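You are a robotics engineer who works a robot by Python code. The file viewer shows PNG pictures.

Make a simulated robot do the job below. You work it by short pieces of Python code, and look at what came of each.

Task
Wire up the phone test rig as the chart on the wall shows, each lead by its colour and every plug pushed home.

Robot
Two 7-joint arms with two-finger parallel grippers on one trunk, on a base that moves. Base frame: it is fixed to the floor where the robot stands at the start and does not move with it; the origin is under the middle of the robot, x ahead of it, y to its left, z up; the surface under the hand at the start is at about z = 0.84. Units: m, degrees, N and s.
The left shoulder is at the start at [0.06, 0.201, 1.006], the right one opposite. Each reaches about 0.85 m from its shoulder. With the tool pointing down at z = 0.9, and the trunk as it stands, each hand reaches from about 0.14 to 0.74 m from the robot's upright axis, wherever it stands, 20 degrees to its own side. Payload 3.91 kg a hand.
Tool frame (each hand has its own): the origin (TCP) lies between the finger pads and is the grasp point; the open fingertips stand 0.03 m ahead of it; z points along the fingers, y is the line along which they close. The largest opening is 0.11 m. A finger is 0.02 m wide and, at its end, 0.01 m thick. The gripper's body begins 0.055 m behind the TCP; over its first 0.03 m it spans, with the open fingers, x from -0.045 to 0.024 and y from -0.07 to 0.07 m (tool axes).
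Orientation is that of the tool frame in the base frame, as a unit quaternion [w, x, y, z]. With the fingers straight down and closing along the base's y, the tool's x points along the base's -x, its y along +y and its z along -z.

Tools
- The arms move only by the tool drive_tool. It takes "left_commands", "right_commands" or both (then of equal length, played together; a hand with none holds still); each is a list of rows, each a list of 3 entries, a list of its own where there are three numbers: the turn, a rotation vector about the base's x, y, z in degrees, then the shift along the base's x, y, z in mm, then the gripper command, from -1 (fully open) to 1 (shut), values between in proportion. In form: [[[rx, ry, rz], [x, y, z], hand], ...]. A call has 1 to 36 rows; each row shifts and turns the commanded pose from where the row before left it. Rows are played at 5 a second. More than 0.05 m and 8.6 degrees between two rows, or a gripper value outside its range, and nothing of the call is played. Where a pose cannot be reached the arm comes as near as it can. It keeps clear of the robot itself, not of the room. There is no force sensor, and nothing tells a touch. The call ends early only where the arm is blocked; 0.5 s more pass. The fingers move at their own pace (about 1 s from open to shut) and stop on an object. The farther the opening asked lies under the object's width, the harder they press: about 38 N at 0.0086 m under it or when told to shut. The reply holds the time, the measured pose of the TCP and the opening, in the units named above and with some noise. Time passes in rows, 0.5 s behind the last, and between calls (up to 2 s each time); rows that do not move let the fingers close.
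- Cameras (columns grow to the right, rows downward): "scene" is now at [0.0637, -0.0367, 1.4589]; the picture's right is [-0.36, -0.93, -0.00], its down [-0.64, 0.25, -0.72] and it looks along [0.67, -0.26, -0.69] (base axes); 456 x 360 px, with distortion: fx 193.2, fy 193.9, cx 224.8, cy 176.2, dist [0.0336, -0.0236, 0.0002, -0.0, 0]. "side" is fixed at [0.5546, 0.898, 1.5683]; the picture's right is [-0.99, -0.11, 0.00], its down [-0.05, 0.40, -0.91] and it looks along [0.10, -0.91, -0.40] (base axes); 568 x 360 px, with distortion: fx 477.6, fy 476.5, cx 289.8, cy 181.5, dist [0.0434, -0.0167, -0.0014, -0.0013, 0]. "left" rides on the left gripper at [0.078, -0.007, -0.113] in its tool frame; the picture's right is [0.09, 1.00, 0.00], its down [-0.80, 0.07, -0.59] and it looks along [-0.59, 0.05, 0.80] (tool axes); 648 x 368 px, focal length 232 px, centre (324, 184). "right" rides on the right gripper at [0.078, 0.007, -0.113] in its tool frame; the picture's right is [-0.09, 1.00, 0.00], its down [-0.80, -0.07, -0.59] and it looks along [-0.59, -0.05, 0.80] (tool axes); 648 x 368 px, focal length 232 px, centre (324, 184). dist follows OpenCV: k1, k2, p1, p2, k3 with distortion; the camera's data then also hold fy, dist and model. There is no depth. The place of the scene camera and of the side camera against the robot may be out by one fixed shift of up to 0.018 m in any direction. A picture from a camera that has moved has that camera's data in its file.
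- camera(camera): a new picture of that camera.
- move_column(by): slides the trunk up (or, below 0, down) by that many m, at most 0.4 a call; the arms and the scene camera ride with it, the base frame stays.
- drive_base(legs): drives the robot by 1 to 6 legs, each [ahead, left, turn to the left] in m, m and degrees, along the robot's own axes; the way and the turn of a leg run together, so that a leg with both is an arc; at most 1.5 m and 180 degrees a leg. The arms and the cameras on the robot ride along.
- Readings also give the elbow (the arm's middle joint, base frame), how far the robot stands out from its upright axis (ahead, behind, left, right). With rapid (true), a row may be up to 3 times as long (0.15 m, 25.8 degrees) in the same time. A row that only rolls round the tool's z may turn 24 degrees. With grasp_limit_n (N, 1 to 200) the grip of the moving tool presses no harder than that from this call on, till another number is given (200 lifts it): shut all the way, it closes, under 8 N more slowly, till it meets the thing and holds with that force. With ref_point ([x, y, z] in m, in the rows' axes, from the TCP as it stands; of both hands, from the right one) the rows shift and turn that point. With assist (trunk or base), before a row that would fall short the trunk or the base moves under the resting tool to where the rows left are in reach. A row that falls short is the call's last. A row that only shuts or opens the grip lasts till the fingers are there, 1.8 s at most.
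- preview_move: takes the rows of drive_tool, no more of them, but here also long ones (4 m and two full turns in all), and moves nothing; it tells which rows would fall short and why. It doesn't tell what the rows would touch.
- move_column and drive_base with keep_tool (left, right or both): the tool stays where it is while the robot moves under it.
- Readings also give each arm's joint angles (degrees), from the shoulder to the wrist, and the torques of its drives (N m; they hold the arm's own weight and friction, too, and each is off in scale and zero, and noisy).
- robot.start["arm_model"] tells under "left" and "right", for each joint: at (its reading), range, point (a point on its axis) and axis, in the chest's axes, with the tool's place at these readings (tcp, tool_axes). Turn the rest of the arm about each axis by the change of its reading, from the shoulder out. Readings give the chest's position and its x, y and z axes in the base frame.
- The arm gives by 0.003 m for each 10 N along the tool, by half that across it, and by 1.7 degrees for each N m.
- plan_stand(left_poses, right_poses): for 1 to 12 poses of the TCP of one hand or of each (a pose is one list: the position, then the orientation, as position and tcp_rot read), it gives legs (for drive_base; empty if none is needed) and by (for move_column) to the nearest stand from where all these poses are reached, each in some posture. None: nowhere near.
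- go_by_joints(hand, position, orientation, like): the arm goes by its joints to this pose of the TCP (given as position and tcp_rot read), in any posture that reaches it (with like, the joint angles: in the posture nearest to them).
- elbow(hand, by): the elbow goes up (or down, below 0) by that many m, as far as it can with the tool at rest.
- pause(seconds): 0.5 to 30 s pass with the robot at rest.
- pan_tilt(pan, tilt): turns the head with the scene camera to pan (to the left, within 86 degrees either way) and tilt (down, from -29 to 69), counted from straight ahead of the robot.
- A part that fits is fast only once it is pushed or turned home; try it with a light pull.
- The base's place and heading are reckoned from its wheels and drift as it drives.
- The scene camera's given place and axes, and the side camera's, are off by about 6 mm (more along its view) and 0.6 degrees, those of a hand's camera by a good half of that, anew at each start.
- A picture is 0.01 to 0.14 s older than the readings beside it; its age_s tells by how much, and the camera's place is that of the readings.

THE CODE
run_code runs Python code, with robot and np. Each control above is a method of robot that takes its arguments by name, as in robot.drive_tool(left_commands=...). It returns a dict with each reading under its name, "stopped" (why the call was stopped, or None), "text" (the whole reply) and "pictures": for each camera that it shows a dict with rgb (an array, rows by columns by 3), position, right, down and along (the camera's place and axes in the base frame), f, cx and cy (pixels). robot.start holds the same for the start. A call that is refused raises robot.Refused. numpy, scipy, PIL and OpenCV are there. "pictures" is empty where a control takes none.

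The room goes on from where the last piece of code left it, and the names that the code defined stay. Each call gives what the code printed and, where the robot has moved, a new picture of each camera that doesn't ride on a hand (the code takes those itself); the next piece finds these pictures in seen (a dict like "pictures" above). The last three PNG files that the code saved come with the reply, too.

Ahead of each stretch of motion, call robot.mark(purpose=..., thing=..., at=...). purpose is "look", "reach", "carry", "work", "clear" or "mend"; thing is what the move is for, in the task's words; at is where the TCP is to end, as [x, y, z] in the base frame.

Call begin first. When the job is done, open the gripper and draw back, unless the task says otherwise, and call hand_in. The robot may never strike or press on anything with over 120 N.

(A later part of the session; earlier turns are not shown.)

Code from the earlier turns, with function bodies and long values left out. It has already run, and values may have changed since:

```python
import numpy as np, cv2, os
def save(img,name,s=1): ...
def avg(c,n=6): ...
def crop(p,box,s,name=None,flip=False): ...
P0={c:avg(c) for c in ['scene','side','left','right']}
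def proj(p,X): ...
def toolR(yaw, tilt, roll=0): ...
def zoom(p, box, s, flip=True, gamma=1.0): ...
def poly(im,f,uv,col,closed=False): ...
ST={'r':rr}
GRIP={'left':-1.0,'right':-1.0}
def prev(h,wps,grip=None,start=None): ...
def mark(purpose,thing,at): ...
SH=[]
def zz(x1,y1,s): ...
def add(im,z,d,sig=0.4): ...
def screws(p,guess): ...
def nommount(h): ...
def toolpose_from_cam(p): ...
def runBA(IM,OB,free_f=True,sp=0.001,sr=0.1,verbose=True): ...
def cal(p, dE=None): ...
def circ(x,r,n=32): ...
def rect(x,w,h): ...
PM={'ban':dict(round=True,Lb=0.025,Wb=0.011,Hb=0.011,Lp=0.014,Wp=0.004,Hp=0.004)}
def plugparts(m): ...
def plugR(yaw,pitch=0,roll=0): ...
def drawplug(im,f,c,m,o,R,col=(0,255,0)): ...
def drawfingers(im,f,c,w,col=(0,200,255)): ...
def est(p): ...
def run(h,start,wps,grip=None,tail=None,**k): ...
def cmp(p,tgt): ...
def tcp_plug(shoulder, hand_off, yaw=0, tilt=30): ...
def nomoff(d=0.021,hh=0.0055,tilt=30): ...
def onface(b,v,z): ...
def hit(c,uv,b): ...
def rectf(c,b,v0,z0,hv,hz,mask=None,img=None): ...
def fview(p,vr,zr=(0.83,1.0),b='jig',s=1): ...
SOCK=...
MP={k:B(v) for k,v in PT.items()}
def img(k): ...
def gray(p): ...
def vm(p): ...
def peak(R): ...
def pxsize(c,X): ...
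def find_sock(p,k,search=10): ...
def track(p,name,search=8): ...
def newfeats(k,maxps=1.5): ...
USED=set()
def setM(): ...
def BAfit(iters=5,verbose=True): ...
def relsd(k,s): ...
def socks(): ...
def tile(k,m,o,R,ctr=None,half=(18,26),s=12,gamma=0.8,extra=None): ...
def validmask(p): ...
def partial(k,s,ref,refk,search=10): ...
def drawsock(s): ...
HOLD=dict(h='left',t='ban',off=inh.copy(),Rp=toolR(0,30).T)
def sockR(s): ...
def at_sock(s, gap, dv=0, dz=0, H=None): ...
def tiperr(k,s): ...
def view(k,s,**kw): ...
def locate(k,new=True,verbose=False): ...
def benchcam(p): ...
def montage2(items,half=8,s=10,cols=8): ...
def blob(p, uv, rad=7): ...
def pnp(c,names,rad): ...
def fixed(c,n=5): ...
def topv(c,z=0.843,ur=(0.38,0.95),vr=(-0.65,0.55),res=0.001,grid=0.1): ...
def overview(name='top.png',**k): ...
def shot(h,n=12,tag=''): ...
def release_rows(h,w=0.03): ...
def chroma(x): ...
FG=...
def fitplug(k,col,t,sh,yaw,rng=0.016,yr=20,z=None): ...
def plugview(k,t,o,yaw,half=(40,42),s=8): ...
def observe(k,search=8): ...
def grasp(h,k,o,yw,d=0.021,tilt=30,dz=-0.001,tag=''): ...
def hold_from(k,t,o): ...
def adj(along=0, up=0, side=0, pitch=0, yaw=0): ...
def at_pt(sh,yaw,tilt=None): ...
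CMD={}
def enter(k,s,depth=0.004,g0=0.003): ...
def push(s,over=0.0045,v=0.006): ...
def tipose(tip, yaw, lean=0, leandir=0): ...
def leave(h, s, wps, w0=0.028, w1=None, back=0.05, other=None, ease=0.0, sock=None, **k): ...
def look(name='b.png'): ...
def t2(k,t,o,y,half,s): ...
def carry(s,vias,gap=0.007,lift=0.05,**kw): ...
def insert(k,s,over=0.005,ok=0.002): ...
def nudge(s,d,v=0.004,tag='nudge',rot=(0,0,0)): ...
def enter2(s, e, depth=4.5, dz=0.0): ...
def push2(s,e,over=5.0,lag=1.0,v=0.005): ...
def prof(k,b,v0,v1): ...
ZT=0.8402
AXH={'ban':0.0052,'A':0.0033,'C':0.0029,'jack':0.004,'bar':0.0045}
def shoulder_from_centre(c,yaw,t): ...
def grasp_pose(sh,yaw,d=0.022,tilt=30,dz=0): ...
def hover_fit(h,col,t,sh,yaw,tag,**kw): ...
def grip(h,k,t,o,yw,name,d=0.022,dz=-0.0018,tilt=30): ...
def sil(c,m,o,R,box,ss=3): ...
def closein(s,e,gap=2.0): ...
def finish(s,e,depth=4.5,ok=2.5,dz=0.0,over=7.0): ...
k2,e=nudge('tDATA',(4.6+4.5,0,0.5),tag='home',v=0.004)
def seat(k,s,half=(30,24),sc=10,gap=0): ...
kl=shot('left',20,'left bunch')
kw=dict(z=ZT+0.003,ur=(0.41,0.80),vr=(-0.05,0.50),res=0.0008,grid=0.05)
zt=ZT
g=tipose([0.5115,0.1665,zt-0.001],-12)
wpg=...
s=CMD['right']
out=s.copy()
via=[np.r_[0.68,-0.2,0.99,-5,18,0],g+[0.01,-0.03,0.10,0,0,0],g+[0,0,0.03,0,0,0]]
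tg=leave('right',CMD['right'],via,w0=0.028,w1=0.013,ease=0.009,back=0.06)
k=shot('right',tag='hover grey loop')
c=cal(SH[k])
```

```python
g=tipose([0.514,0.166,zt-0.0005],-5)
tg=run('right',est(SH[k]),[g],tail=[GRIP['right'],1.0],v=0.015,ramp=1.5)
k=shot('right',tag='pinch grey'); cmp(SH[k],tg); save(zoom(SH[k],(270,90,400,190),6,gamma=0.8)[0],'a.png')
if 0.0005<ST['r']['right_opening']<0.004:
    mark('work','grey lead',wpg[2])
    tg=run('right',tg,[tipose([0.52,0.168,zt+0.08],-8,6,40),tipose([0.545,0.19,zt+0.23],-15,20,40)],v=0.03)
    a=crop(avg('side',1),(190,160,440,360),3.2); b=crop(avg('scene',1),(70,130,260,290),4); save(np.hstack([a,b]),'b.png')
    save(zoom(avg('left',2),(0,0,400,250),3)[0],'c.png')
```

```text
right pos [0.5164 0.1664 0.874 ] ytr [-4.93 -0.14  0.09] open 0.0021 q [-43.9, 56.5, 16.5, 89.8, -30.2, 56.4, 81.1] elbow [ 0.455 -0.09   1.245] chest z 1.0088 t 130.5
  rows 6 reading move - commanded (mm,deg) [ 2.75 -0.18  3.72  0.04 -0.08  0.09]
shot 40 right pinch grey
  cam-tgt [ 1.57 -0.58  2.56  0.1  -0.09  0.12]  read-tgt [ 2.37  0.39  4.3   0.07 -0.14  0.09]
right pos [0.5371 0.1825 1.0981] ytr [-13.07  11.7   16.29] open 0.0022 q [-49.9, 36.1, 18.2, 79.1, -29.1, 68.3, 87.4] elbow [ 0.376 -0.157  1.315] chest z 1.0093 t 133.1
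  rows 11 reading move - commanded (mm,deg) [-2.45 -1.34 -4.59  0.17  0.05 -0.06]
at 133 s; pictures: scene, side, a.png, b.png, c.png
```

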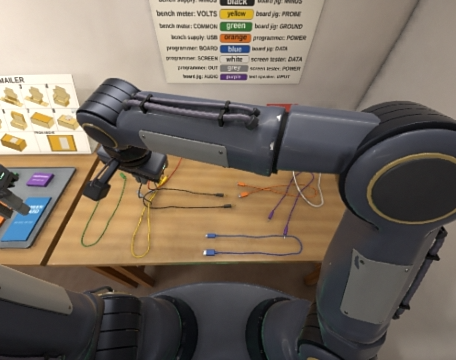

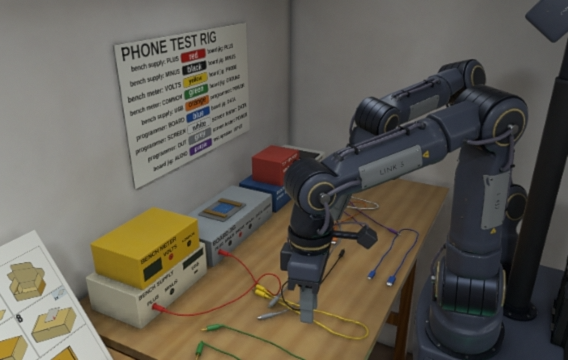

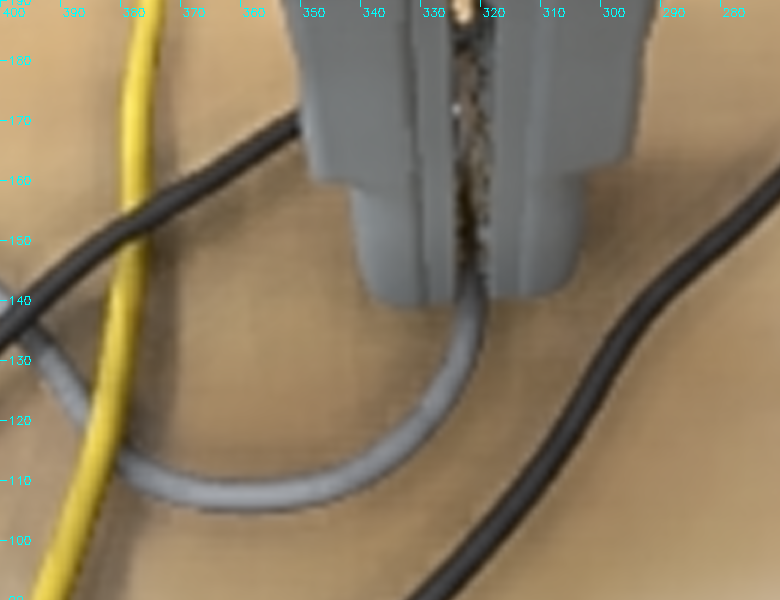

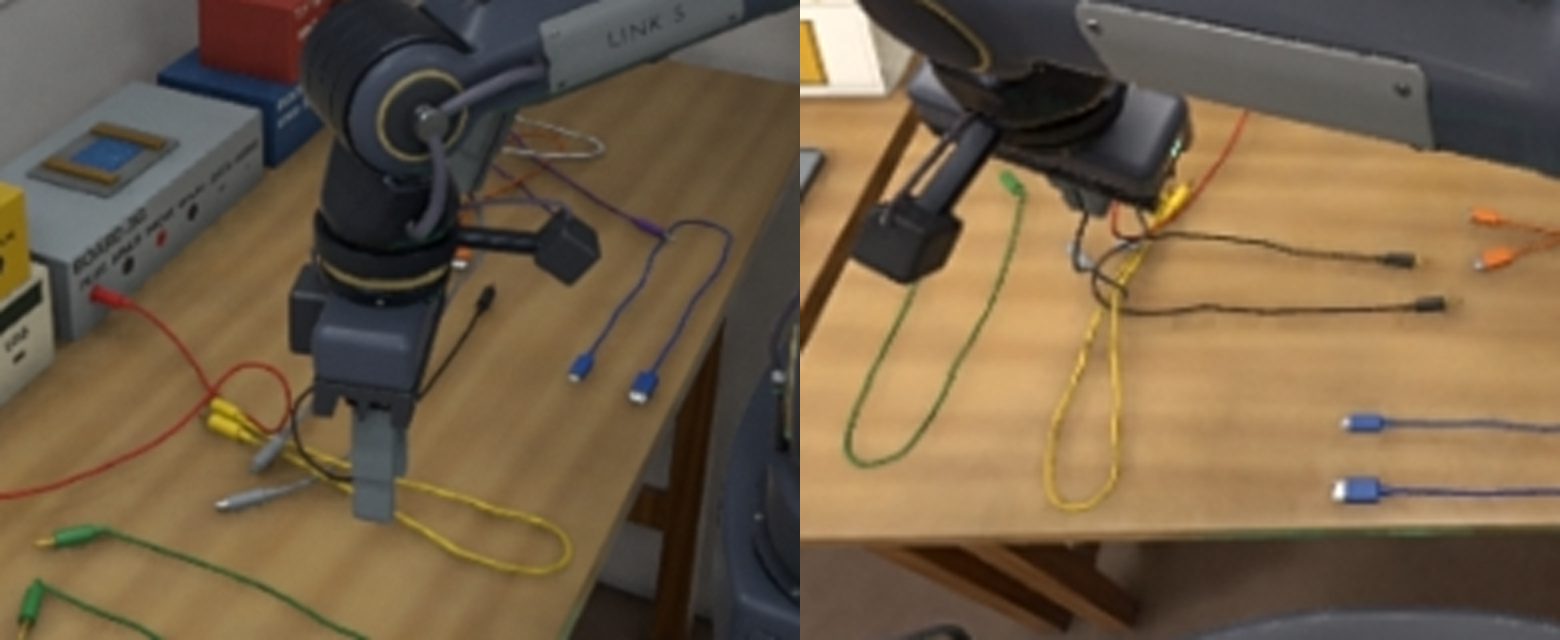

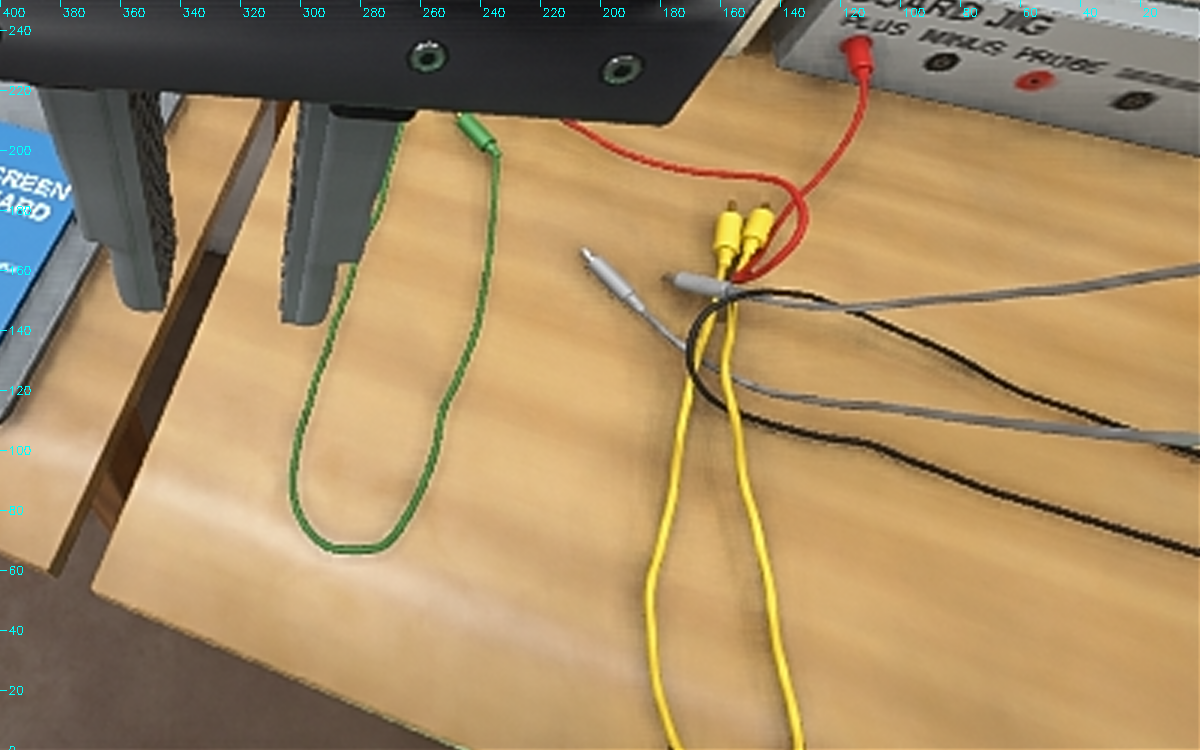

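```python
tg=run('right',tg,[tipose([0.56,0.19,zt+0.32],-18,29,40),tipose([0.575,0.18,zt+0.41],-20,36,40)],v=0.03)
a=crop(avg('side',1),(190,160,440,360),3.2); b=crop(avg('scene',1),(70,130,260,290),4); save(np.hstack([a,b]),'b.png')
save(zoom(avg('left',1),(0,0,400,250),3)[0],'c.png')
```

```text
right pos [0.5621 0.1696 1.2753] ytr [-14.41  19.86  30.64] open 0.0021 q [-54.0, 30.4, 16.8, 58.1, -31.4, 78.3, 84.4] elbow [ 0.346 -0.176  1.327] chest z 1.0093 t 135.5
  rows 9 reading move - commanded (mm,deg) [ 0.71  1.83  1.12 -0.16 -0.02  0.01]
at 136 s; pictures: scene, side, b.png, c.png
```

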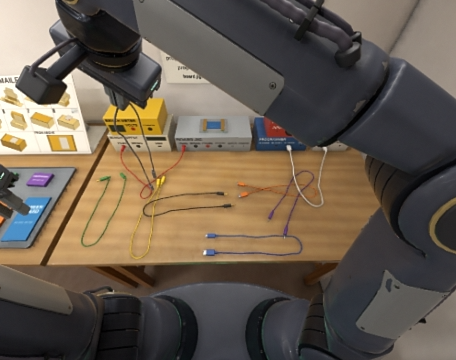

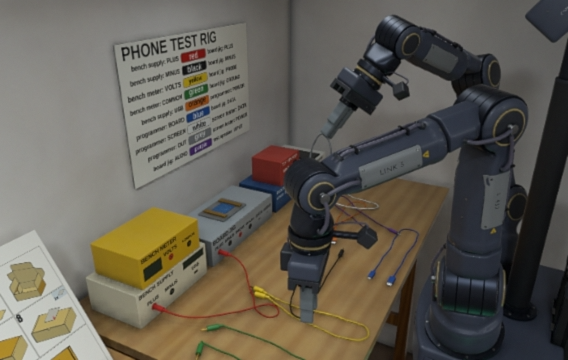

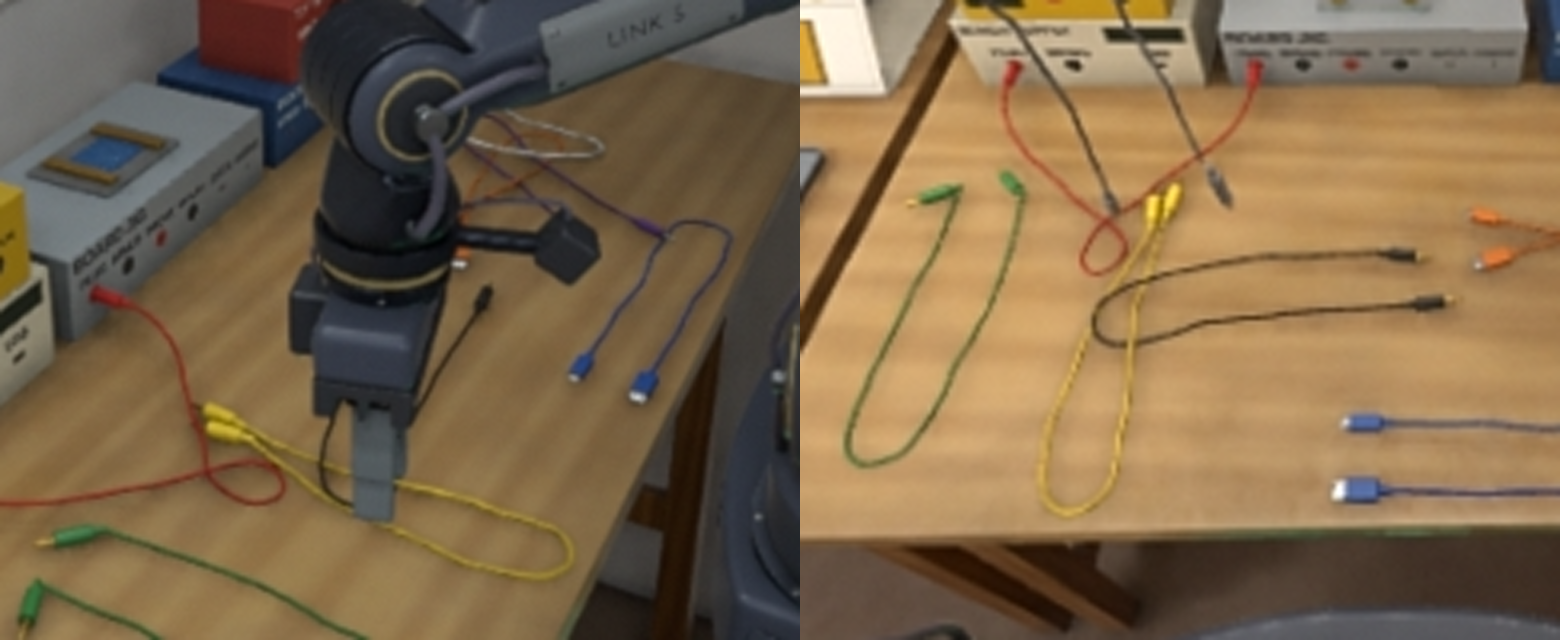

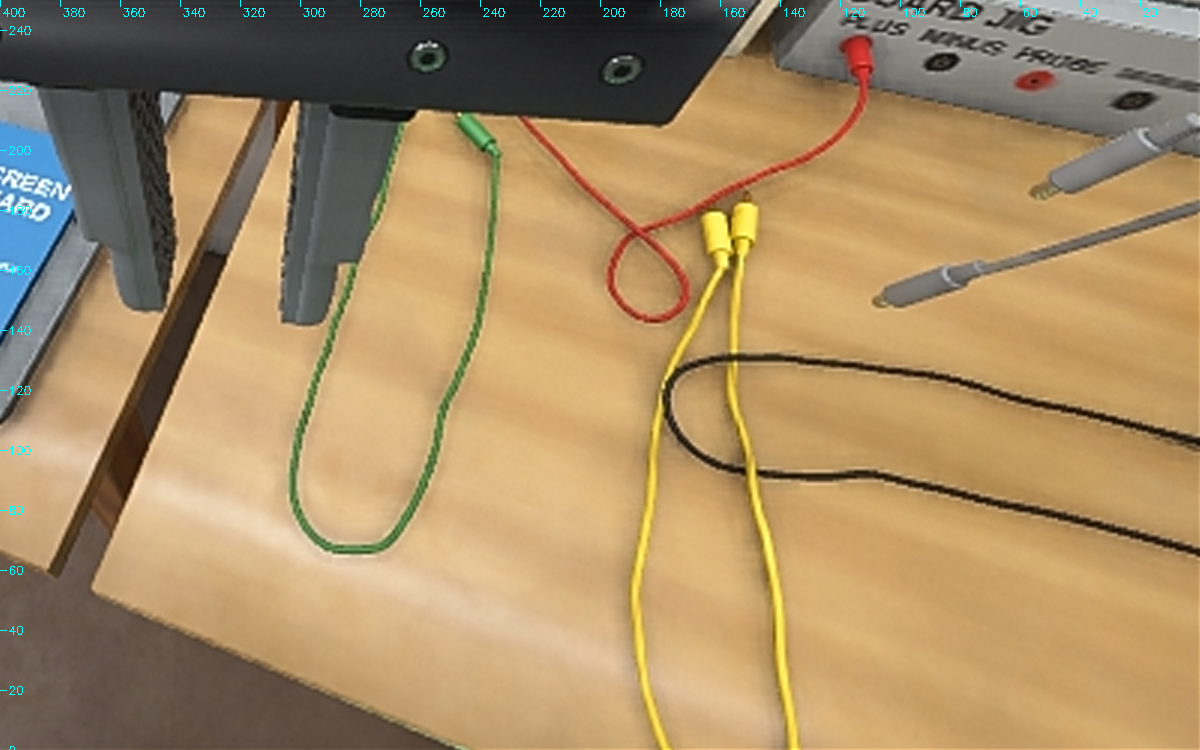

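```python
mark('carry','grey lead',wpg[-1])
wp=[tipose([0.63,-0.15,zt+0.42],-40,35,10),tipose([0.76,-0.50,zt+0.40],-68,35,-20),tipose([0.80,-0.525,zt+0.345],-70,33,-20)]
tg=run('right',tg,wp,v=0.036,blend=0.1,ramp=5.5)
ST['r']=robot.pause(seconds=1.0)
save(np.hstack([zoom(fixed('scene',1),(290,30,456,230),3.5,flip=False)[0] for i in range(2)]),'b.png')
```

```text
right pos [ 0.7849 -0.5184  1.2127] ytr [-64.47  22.84  24.82] open 0.0014 q [11.6, 33.5, -15.7, 25.2, -4.8, 80.7, 40.5] elbow [ 0.433 -0.34   1.258] chest z 1.0074 t 142.7
  rows 27 reading move - commanded (mm,deg) [-0.38  0.08  1.51  0.44  0.29  0.13]
at 144 s; pictures: scene, side, b.png
```

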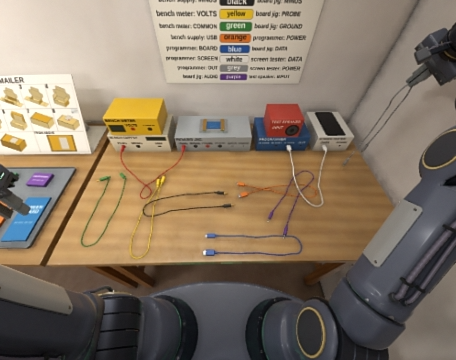

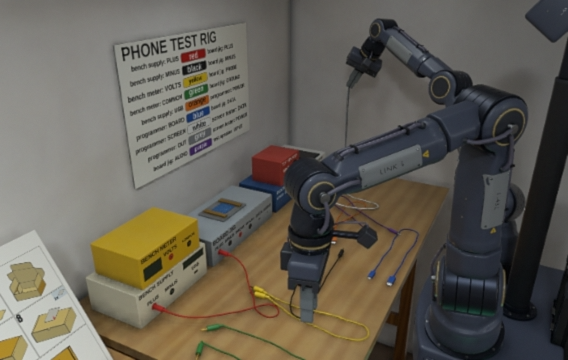

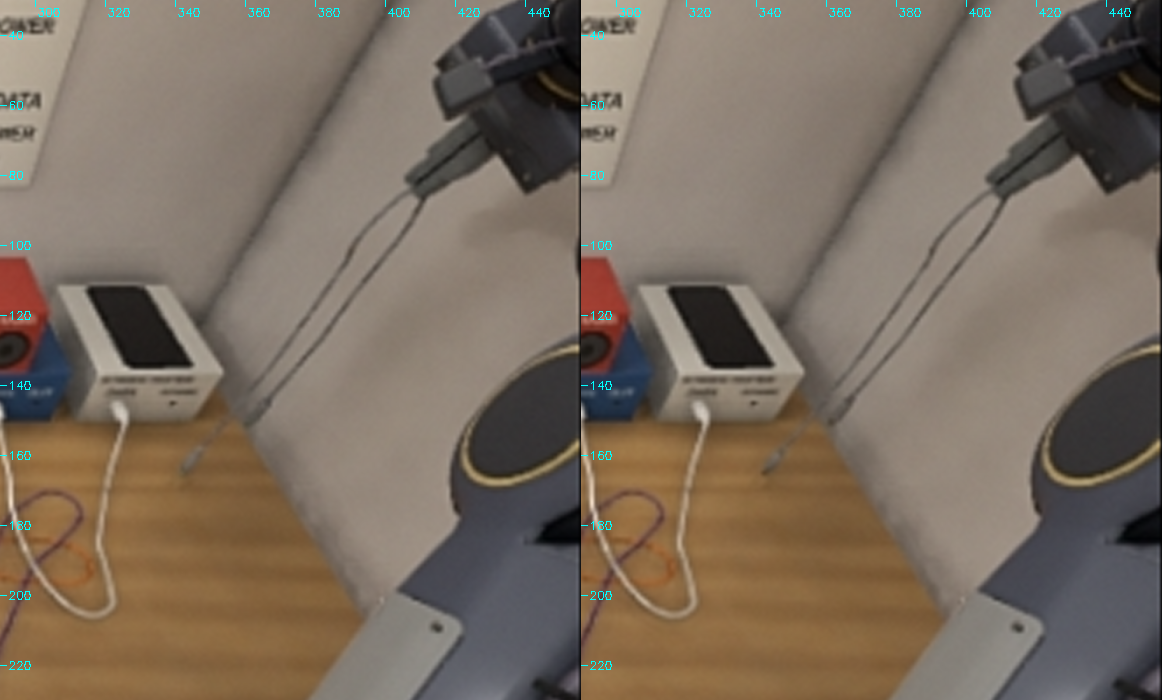

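```python
wp=[tipose([0.775,-0.53,zt+0.29],-70,30,-20),tipose([0.69,-0.525,zt+0.245],-70,22,-20),tipose([0.57,-0.515,zt+0.17],-70,12,-20),tipose([0.485,-0.505,zt+0.07],-70,2,-20),tipose([0.458,-0.50,zt+0.01],-70)]
tg=run('right',tg,wp,v=0.03,blend=0.05,ramp=2.5); CMD['right']=tg
save(topv(fixed('scene',10),res=0.0009),'top.png')
```

```text
right pos [ 0.459  -0.5024  0.8804] ytr [-69.77  -0.     0.32] open 0.0016 q [25.4, 11.5, -27.7, 110.2, -9.4, 44.0, 22.9] elbow [ 0.307 -0.345  1.31 ] chest z 1.0074 t 150.8
  rows 19 reading move - commanded (mm,deg) [ 0.79 -3.36 -2.04 -0.29 -0.19  0.16]
at 151 s; pictures: scene, side, top.png
```

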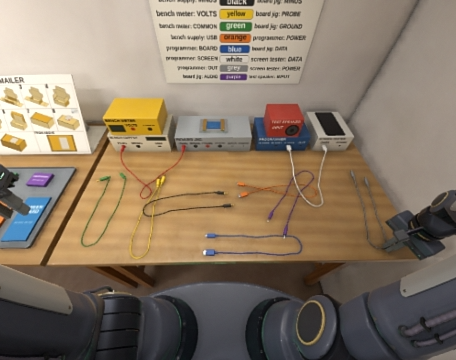

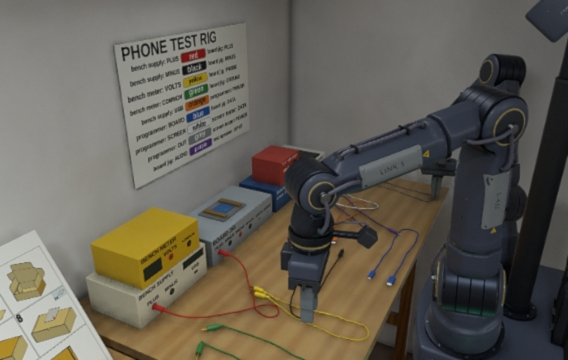

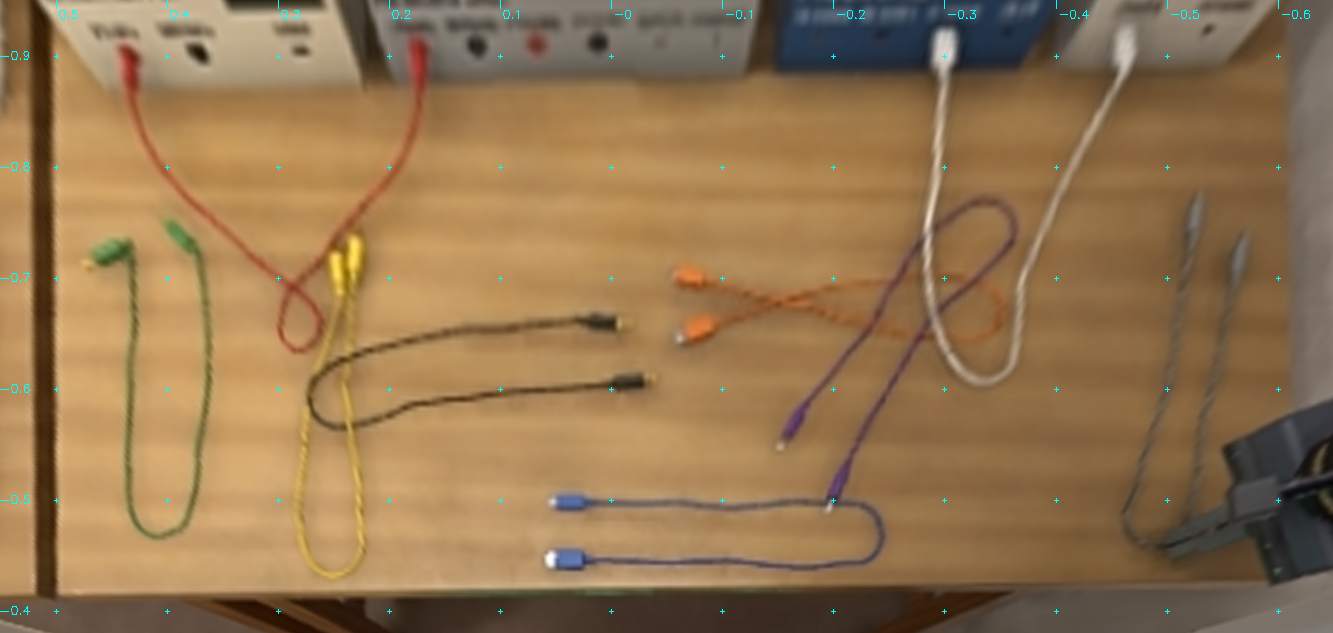

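```python
import inspect
overview()
```

```text
at 151 s; pictures: top.png
```

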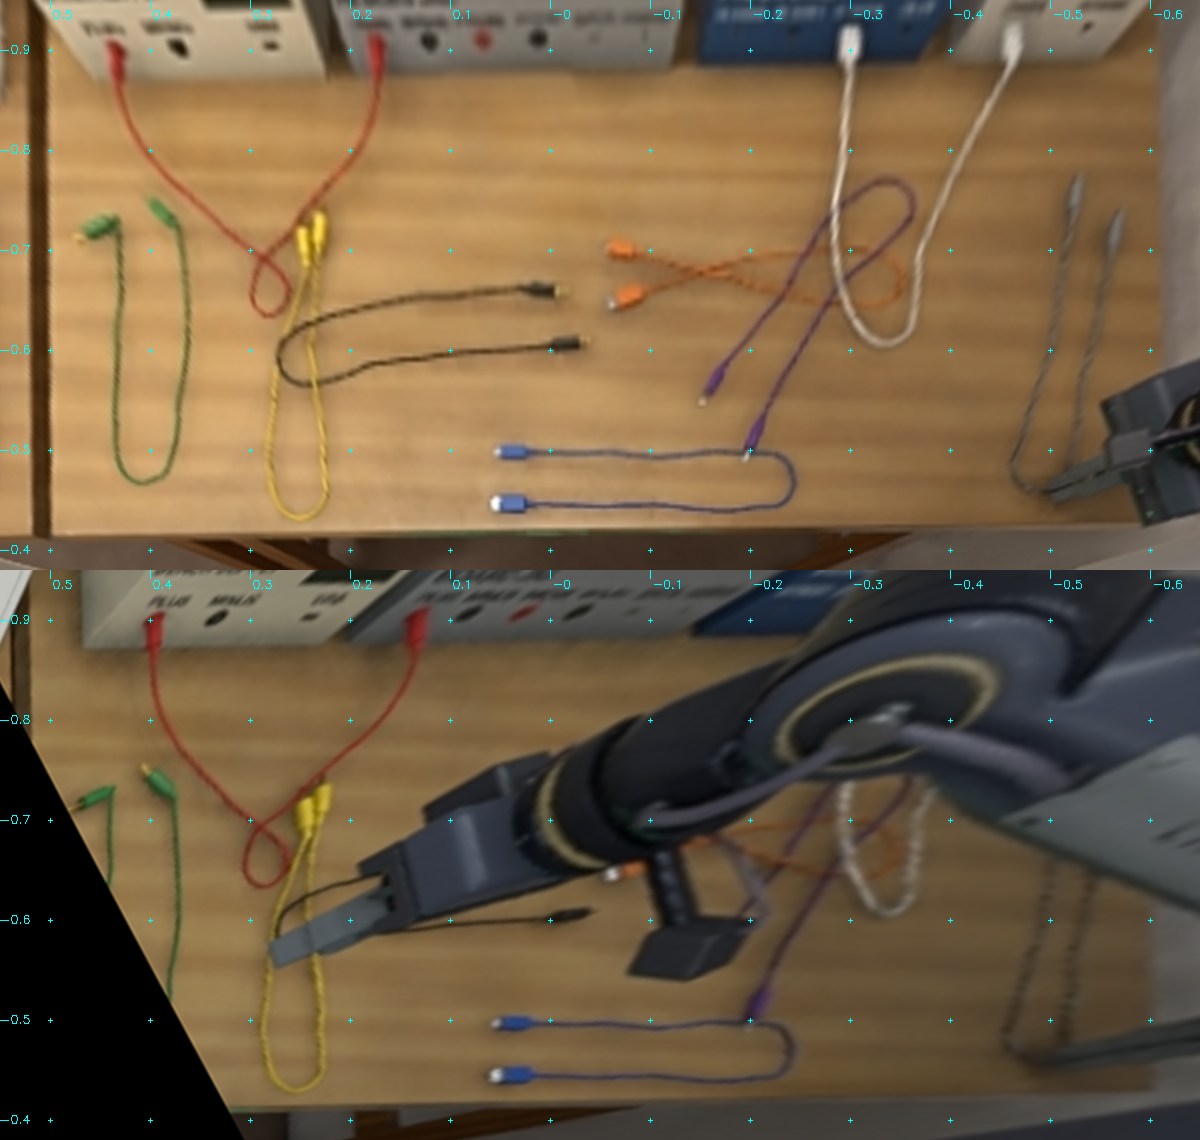

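```python
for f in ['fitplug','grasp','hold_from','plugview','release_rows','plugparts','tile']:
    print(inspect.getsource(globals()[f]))
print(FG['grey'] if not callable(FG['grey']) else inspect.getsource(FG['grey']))
sc=fixed('scene',12)
save(topv(sc,z=0.845,ur=(0.66,0.82),vr=(-0.62,-0.46),res=0.0002,grid=0.02),'a.png')
PM['bar']=dict(round=True,Lb=0.026,Wb=0.0105,Hb=0.0105,Lp=0.0095,Wp=0.0055,Hp=0.0055,Lr=0.012,Wr=0.006)
PM['jack']=dict(round=True,Lb=0.026,Wb=0.009,Hb=0.009,Lp=0.014,Wp=0.0035,Hp=0.0035,Lr=0.012,Wr=0.006)
sh=shoulder_from_centre((0.757,-0.524),-8,'bar'); g=grasp_pose(sh,-8); hv=g+[0,0,0.035,0,0,0]
print(g,hv)
via=np.array([0.56,-0.50,0.98,-45,10,0])
prev('right',[CMD['right']+[0,0,0.06,0,0,0],via,hv,g],start=CMD['right']);
```

```text
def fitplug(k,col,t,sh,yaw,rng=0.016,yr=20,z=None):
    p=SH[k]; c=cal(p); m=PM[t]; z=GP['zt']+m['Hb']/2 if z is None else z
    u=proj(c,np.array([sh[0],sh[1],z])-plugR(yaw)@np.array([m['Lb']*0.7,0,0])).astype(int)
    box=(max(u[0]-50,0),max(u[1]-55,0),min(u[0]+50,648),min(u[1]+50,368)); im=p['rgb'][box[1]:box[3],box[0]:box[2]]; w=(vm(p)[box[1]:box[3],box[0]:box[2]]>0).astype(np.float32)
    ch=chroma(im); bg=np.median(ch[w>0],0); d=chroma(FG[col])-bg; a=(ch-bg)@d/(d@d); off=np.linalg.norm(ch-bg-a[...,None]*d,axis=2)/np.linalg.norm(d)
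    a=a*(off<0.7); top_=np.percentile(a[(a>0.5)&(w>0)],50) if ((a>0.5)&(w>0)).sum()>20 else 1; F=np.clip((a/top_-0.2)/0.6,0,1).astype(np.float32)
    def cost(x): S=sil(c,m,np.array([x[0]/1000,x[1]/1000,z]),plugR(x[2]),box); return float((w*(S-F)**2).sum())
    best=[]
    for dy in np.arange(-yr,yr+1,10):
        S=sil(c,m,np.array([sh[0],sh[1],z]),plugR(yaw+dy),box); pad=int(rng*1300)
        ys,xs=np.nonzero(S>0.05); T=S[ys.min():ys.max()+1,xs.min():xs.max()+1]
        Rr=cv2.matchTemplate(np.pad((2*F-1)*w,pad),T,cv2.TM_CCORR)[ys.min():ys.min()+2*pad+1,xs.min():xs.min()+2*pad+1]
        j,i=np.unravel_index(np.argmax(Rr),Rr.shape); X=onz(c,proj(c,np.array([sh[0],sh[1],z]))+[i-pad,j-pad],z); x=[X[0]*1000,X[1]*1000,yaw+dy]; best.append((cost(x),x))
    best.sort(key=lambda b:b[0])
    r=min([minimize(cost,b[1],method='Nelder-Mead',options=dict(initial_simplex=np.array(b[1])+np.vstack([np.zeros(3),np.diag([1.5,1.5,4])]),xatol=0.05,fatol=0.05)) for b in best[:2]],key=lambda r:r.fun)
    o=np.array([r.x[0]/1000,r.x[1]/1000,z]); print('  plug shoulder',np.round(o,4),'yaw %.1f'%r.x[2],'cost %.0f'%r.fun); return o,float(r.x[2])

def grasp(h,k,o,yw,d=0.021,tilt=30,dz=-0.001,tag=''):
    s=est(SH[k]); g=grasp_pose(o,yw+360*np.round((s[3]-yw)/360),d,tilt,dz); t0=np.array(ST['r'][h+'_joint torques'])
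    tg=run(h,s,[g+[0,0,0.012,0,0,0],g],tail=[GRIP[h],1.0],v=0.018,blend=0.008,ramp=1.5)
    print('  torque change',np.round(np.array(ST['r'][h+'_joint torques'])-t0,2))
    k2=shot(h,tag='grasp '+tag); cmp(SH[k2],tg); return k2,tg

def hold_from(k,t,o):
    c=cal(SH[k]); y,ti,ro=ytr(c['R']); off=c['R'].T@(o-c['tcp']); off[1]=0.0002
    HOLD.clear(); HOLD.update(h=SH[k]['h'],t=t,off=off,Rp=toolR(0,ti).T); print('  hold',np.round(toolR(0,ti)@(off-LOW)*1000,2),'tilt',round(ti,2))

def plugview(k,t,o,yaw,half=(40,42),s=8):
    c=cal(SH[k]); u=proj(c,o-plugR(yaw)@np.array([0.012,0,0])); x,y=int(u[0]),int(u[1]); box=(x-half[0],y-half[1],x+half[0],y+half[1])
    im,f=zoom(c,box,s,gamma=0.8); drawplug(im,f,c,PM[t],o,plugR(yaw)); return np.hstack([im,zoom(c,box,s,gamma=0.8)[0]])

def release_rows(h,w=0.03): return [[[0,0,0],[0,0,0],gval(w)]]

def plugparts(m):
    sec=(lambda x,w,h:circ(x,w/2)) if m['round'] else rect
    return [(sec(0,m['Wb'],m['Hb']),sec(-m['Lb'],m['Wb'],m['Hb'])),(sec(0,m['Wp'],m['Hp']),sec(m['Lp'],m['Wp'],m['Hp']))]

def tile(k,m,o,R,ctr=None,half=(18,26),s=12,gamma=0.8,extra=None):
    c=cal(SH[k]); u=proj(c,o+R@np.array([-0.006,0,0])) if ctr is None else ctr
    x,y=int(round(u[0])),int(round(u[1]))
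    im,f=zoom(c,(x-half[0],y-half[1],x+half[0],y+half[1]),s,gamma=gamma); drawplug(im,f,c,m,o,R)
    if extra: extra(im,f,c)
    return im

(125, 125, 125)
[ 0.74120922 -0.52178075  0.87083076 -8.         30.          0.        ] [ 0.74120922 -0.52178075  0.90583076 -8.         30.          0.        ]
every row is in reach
at 151 s; pictures: scene, side, a.png
```

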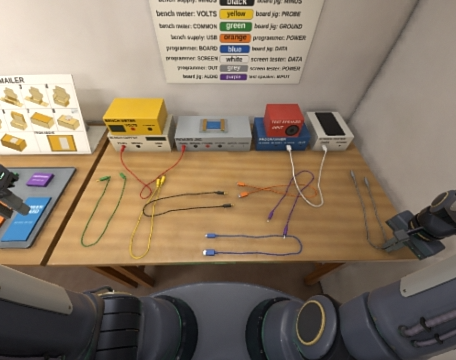

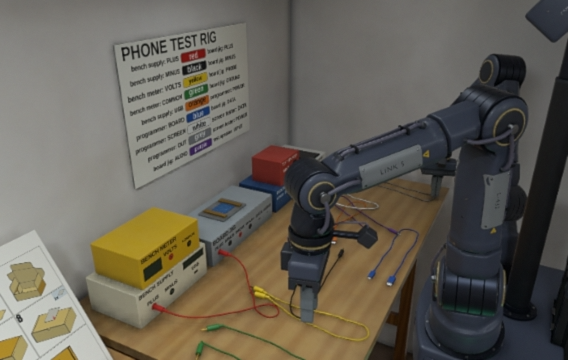

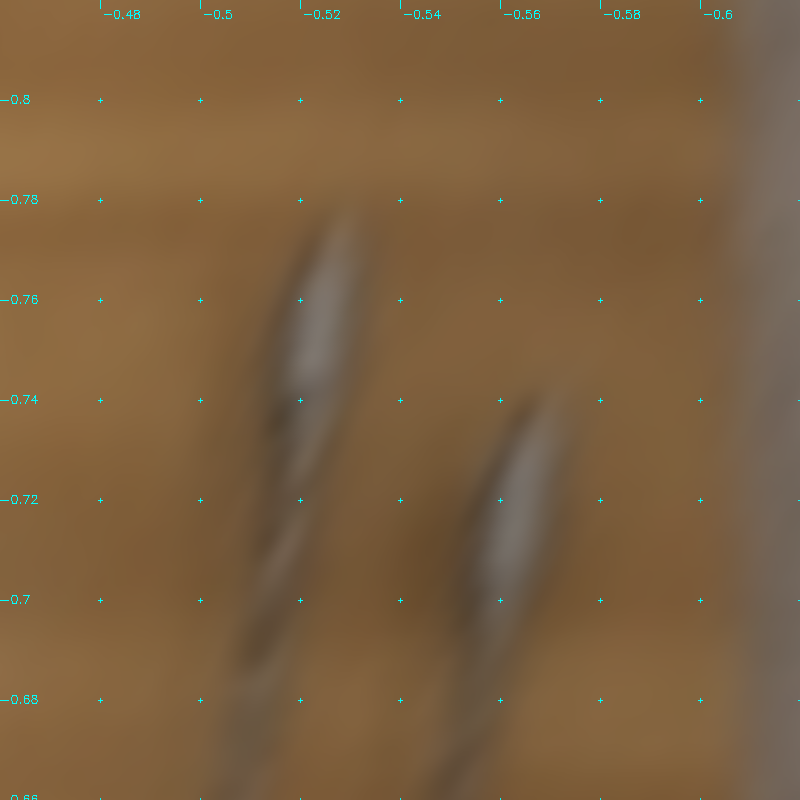

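```python
sh=shoulder_from_centre((0.754,-0.523),-11,'bar'); g=grasp_pose(sh,-11); hv=g+[0,0,0.035,0,0,0]
mark('reach','grey lead plug for programmer OUT',g)
via=np.array([0.60,-0.505,0.955,-35,15,0])
leave('right',CMD['right'],[via,hv],w0=0.022,w1=0.028,back=0.06)
k,o,yw=hover_fit('right','grey','bar',sh,-11,'grey1')
```

```text
right pos [ 0.7398 -0.5219  0.9039] ytr [-10.91  29.81   0.39] open 0.0277 q [31.1, 31.7, -2.2, 80.4, -3.7, 29.9, -25.1] elbow [ 0.397 -0.387  1.246] chest z 1.0074 t 154.4
shot 41 right hover grey1
  located 41 (1, 16) new 0 rms 0.08 dE [-0.41  0.05  0.55  0.02 -0.05  0.07]
  plug shoulder [ 0.7629 -0.5232  0.8447] yaw -7.3 cost 195
at 154 s; pictures: scene, side, a.png, b.png
```

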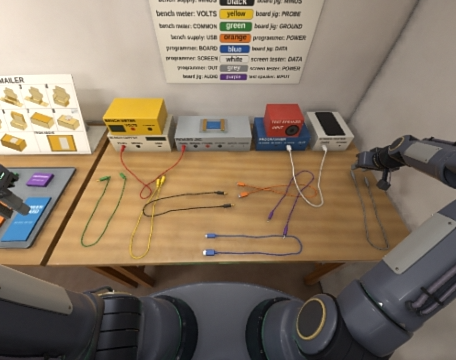

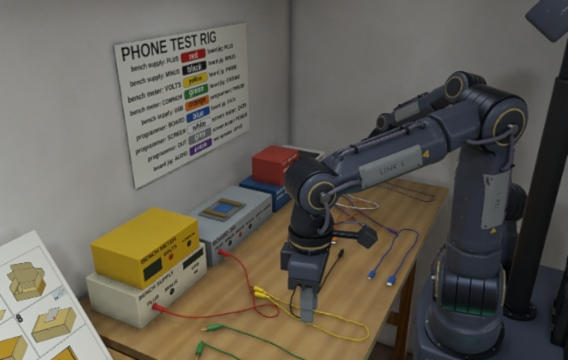

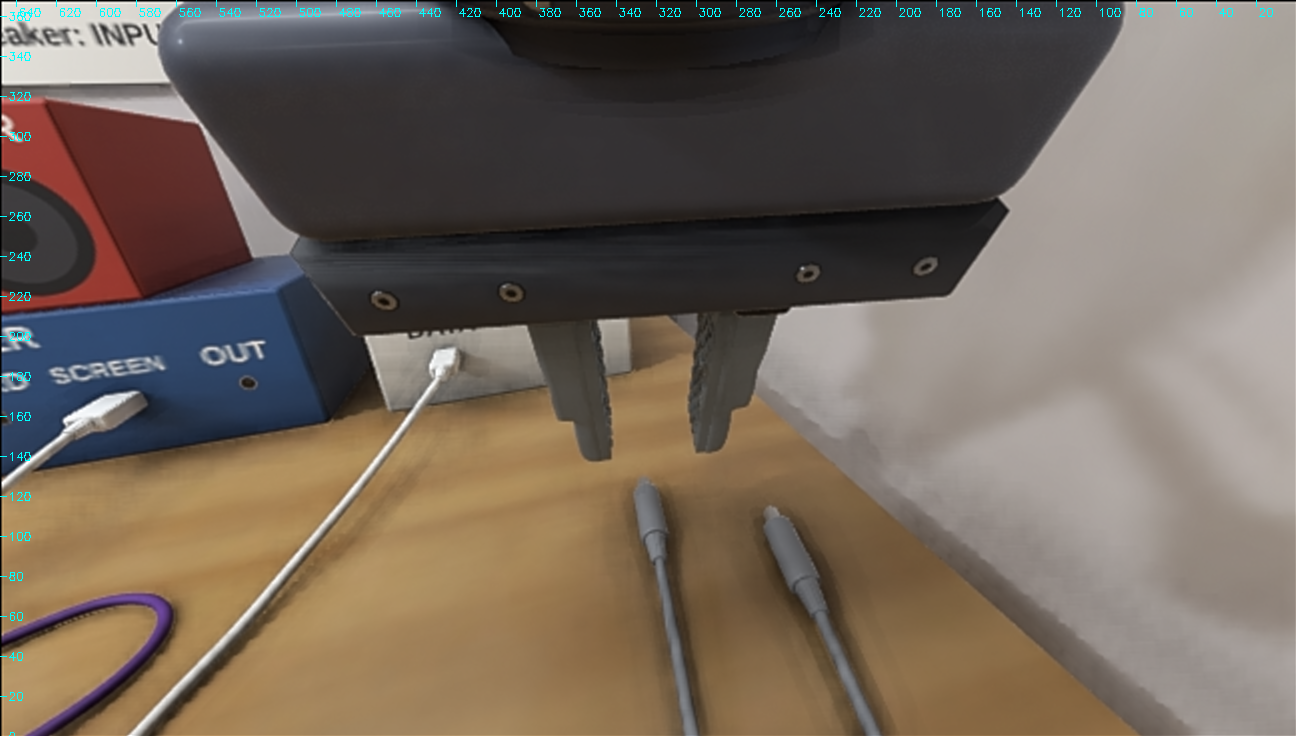

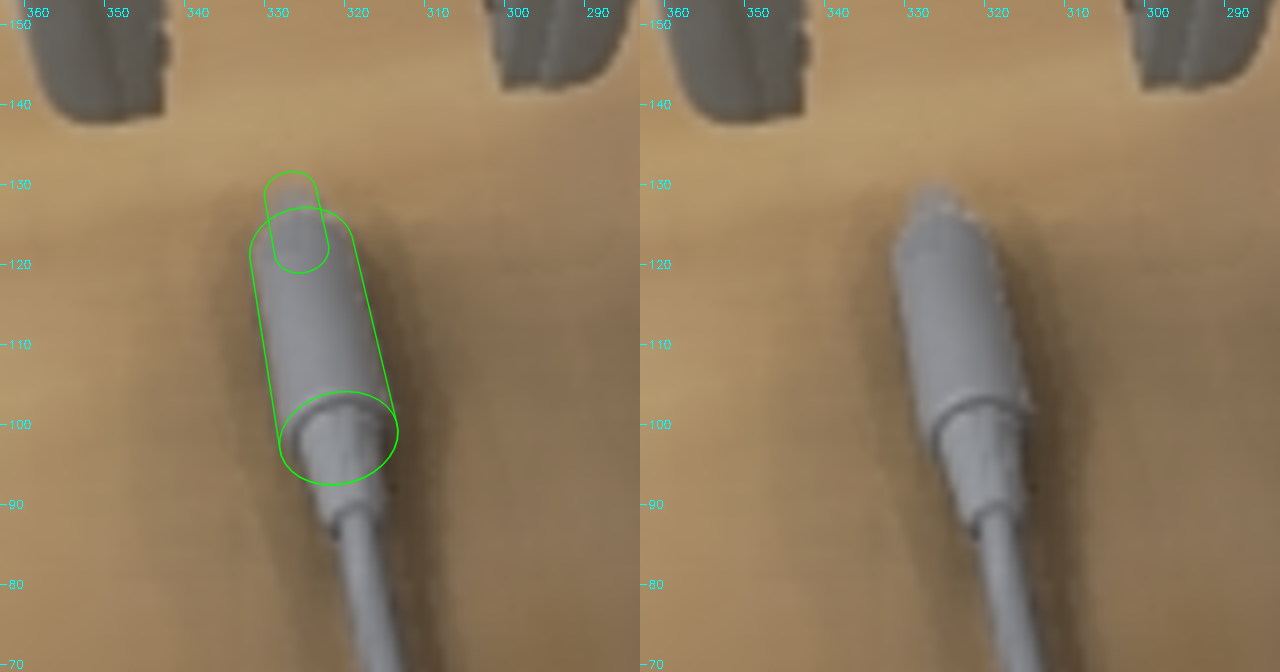

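```python
PM['bar'].update(Wb=0.0095,Hb=0.0095,Lb=0.026,Lp=0.009); AXH['bar']=0.0043
o,yw=fitplug(k,'grey','bar',o,yw,z=ZT+AXH['bar'])
o2,yw2=fitplug(k,'grey','bar',shoulder_from_centre((0.713,-0.563),-11,'bar'),-11,z=ZT+AXH['bar'])
save(np.vstack([plugview(k,'bar',o,yw,half=(26,26),s=12),plugview(k,'bar',o2,yw2,half=(26,32),s=12)]),'b.png')
c=cal(SH[k]); u=proj(c,MP['OUT']); x,y=int(u[0]),int(u[1]); im,f=zoom(c,(x-15,y-15,x+15,y+15),16,gamma=0.8); drawsock('OUT')(im,f,c); save(np.hstack([im,zoom(c,(x-15,y-15,x+15,y+15),16,gamma=0.8)[0]]),'a.png')
print(SOCK['OUT'],SOCK['tPOWER'],MP['OUT'],MP['tPOWER'])
```

```text
plug shoulder [ 0.7632 -0.5231  0.8445] yaw -7.2 cost 214
  plug shoulder [ 0.7303 -0.5633  0.8445] yaw -9.5 cost 679
('prog', -0.336, 0.87, 'bar') ('test', -0.51, 0.869, 'bar') [ 0.88736161 -0.337942    0.87067981] [ 0.89036919 -0.50837528  0.87057755]
at 154 s; pictures: b.png, a.png
```

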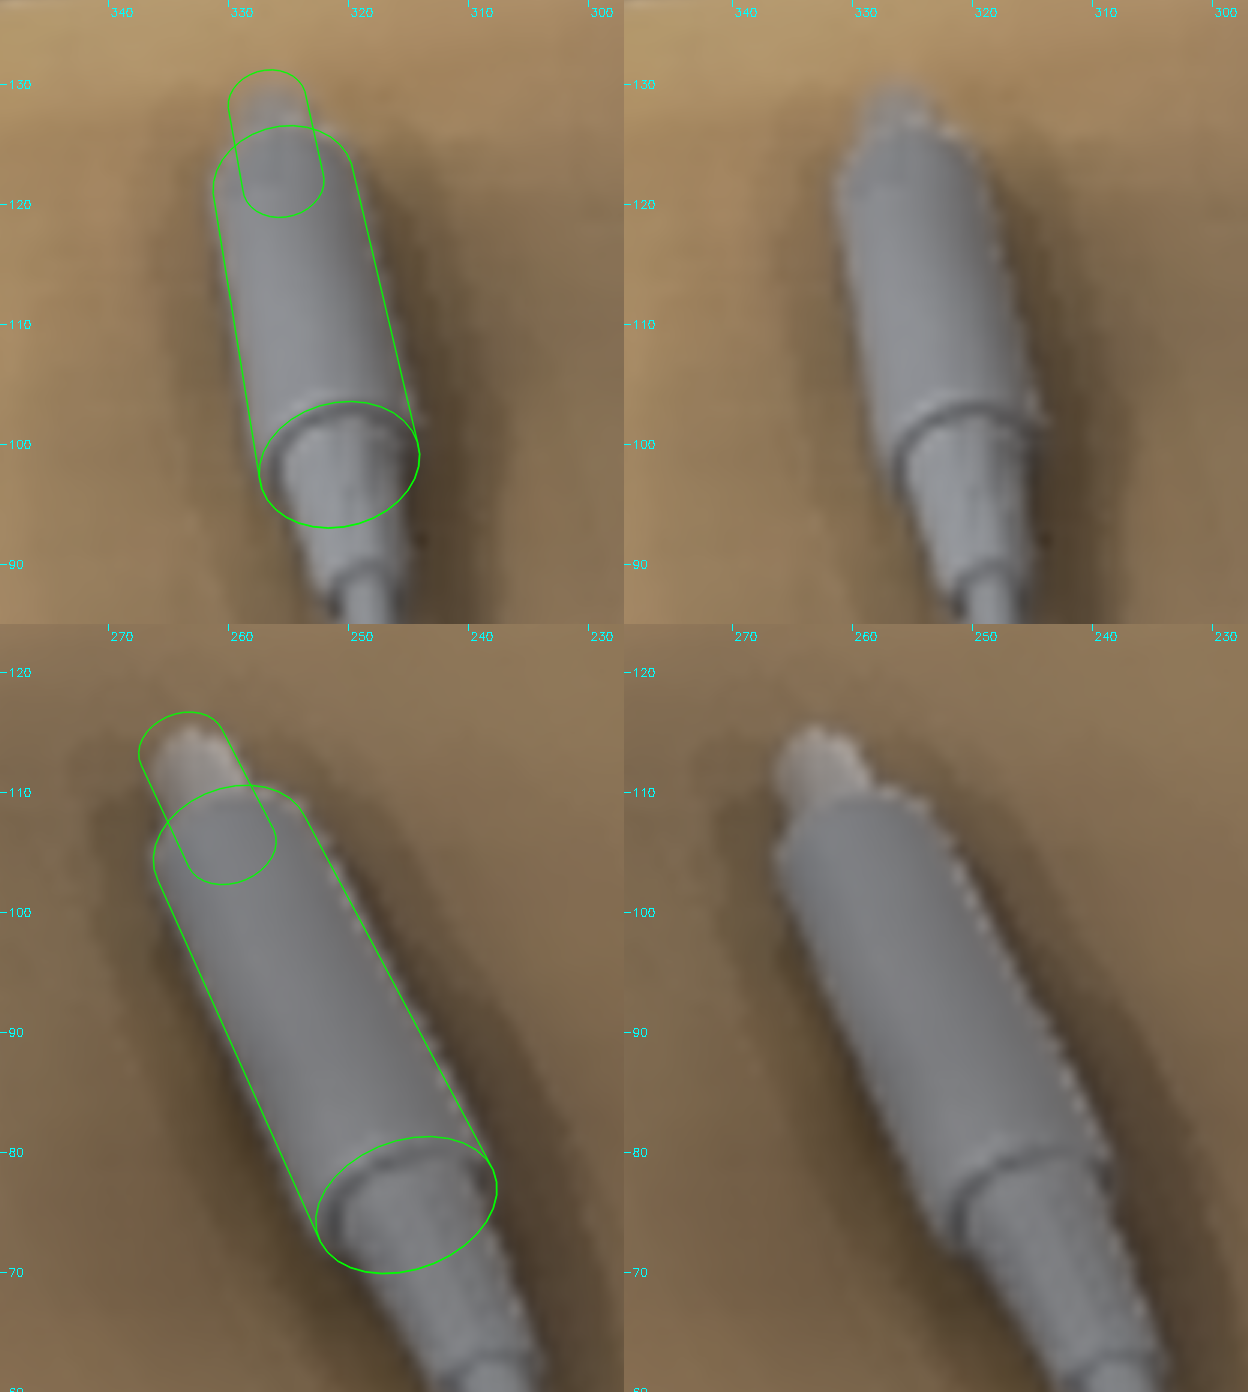

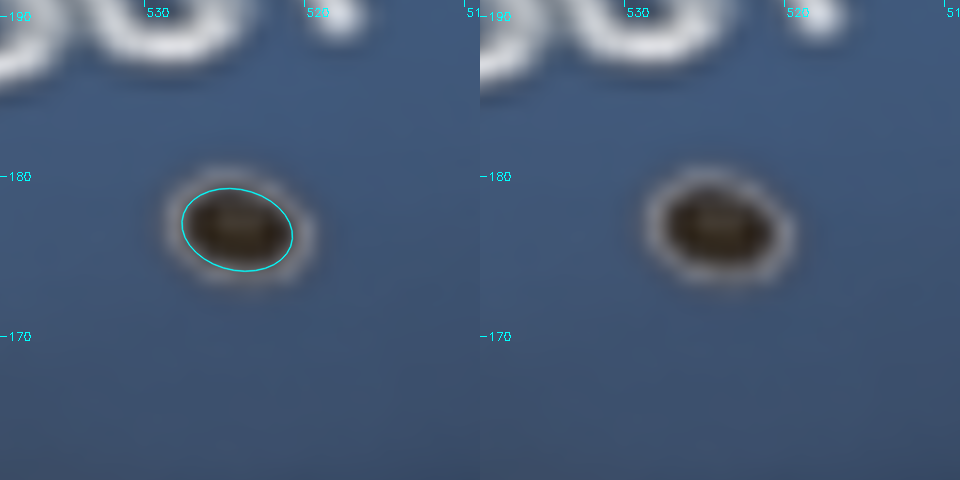

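```python
PM['bar'].update(Lb=0.0265,Lp=0.0085)
o=o-plugR(yw)[:,0]*0.0004
k2=grip('right',k,'bar',o,yw,'grey lead plug for programmer OUT',d=0.022,dz=-0.001)
print(ST['r']['right_opening'] if 'right_opening' in ST['r'] else [x for x in ST['r'].keys()])
```

```text
right pos [ 0.7363 -0.5175  0.8723] ytr [-6.84 29.76 -0.09] open 0.009 q [34.9, 34.1, 1.2, 82.2, -2.9, 26.5, -31.3] elbow [ 0.405 -0.407  1.231] chest z 1.0074 t 156.2
  rows 6 reading move - commanded (mm,deg) [ 2.69  1.41  2.    0.34 -0.16 -0.1 ]
  torque change [-0.34 -0.2   0.14  0.21 -0.1   0.11 -0.02]
shot 42 right grasp grey lead plug for programmer OUT
  cam-tgt [ 1.46  0.16  2.9   0.24 -0.15 -0.16]  read-tgt [ 2.22  1.99  2.47  0.37 -0.24 -0.09]
  located 42 (1, 20) new 1 rms 0.07 dE [ 0.02  0.68 -0.69  0.11  0.04  0.13]
  true-tgt [ 1.47  0.84  2.21  0.37 -0.21 -0.05] corner above table mm 1.18 located True
  hold [20.75  0.2   3.11] tilt 29.79
0.009
at 156 s; pictures: scene, side, a.png
```

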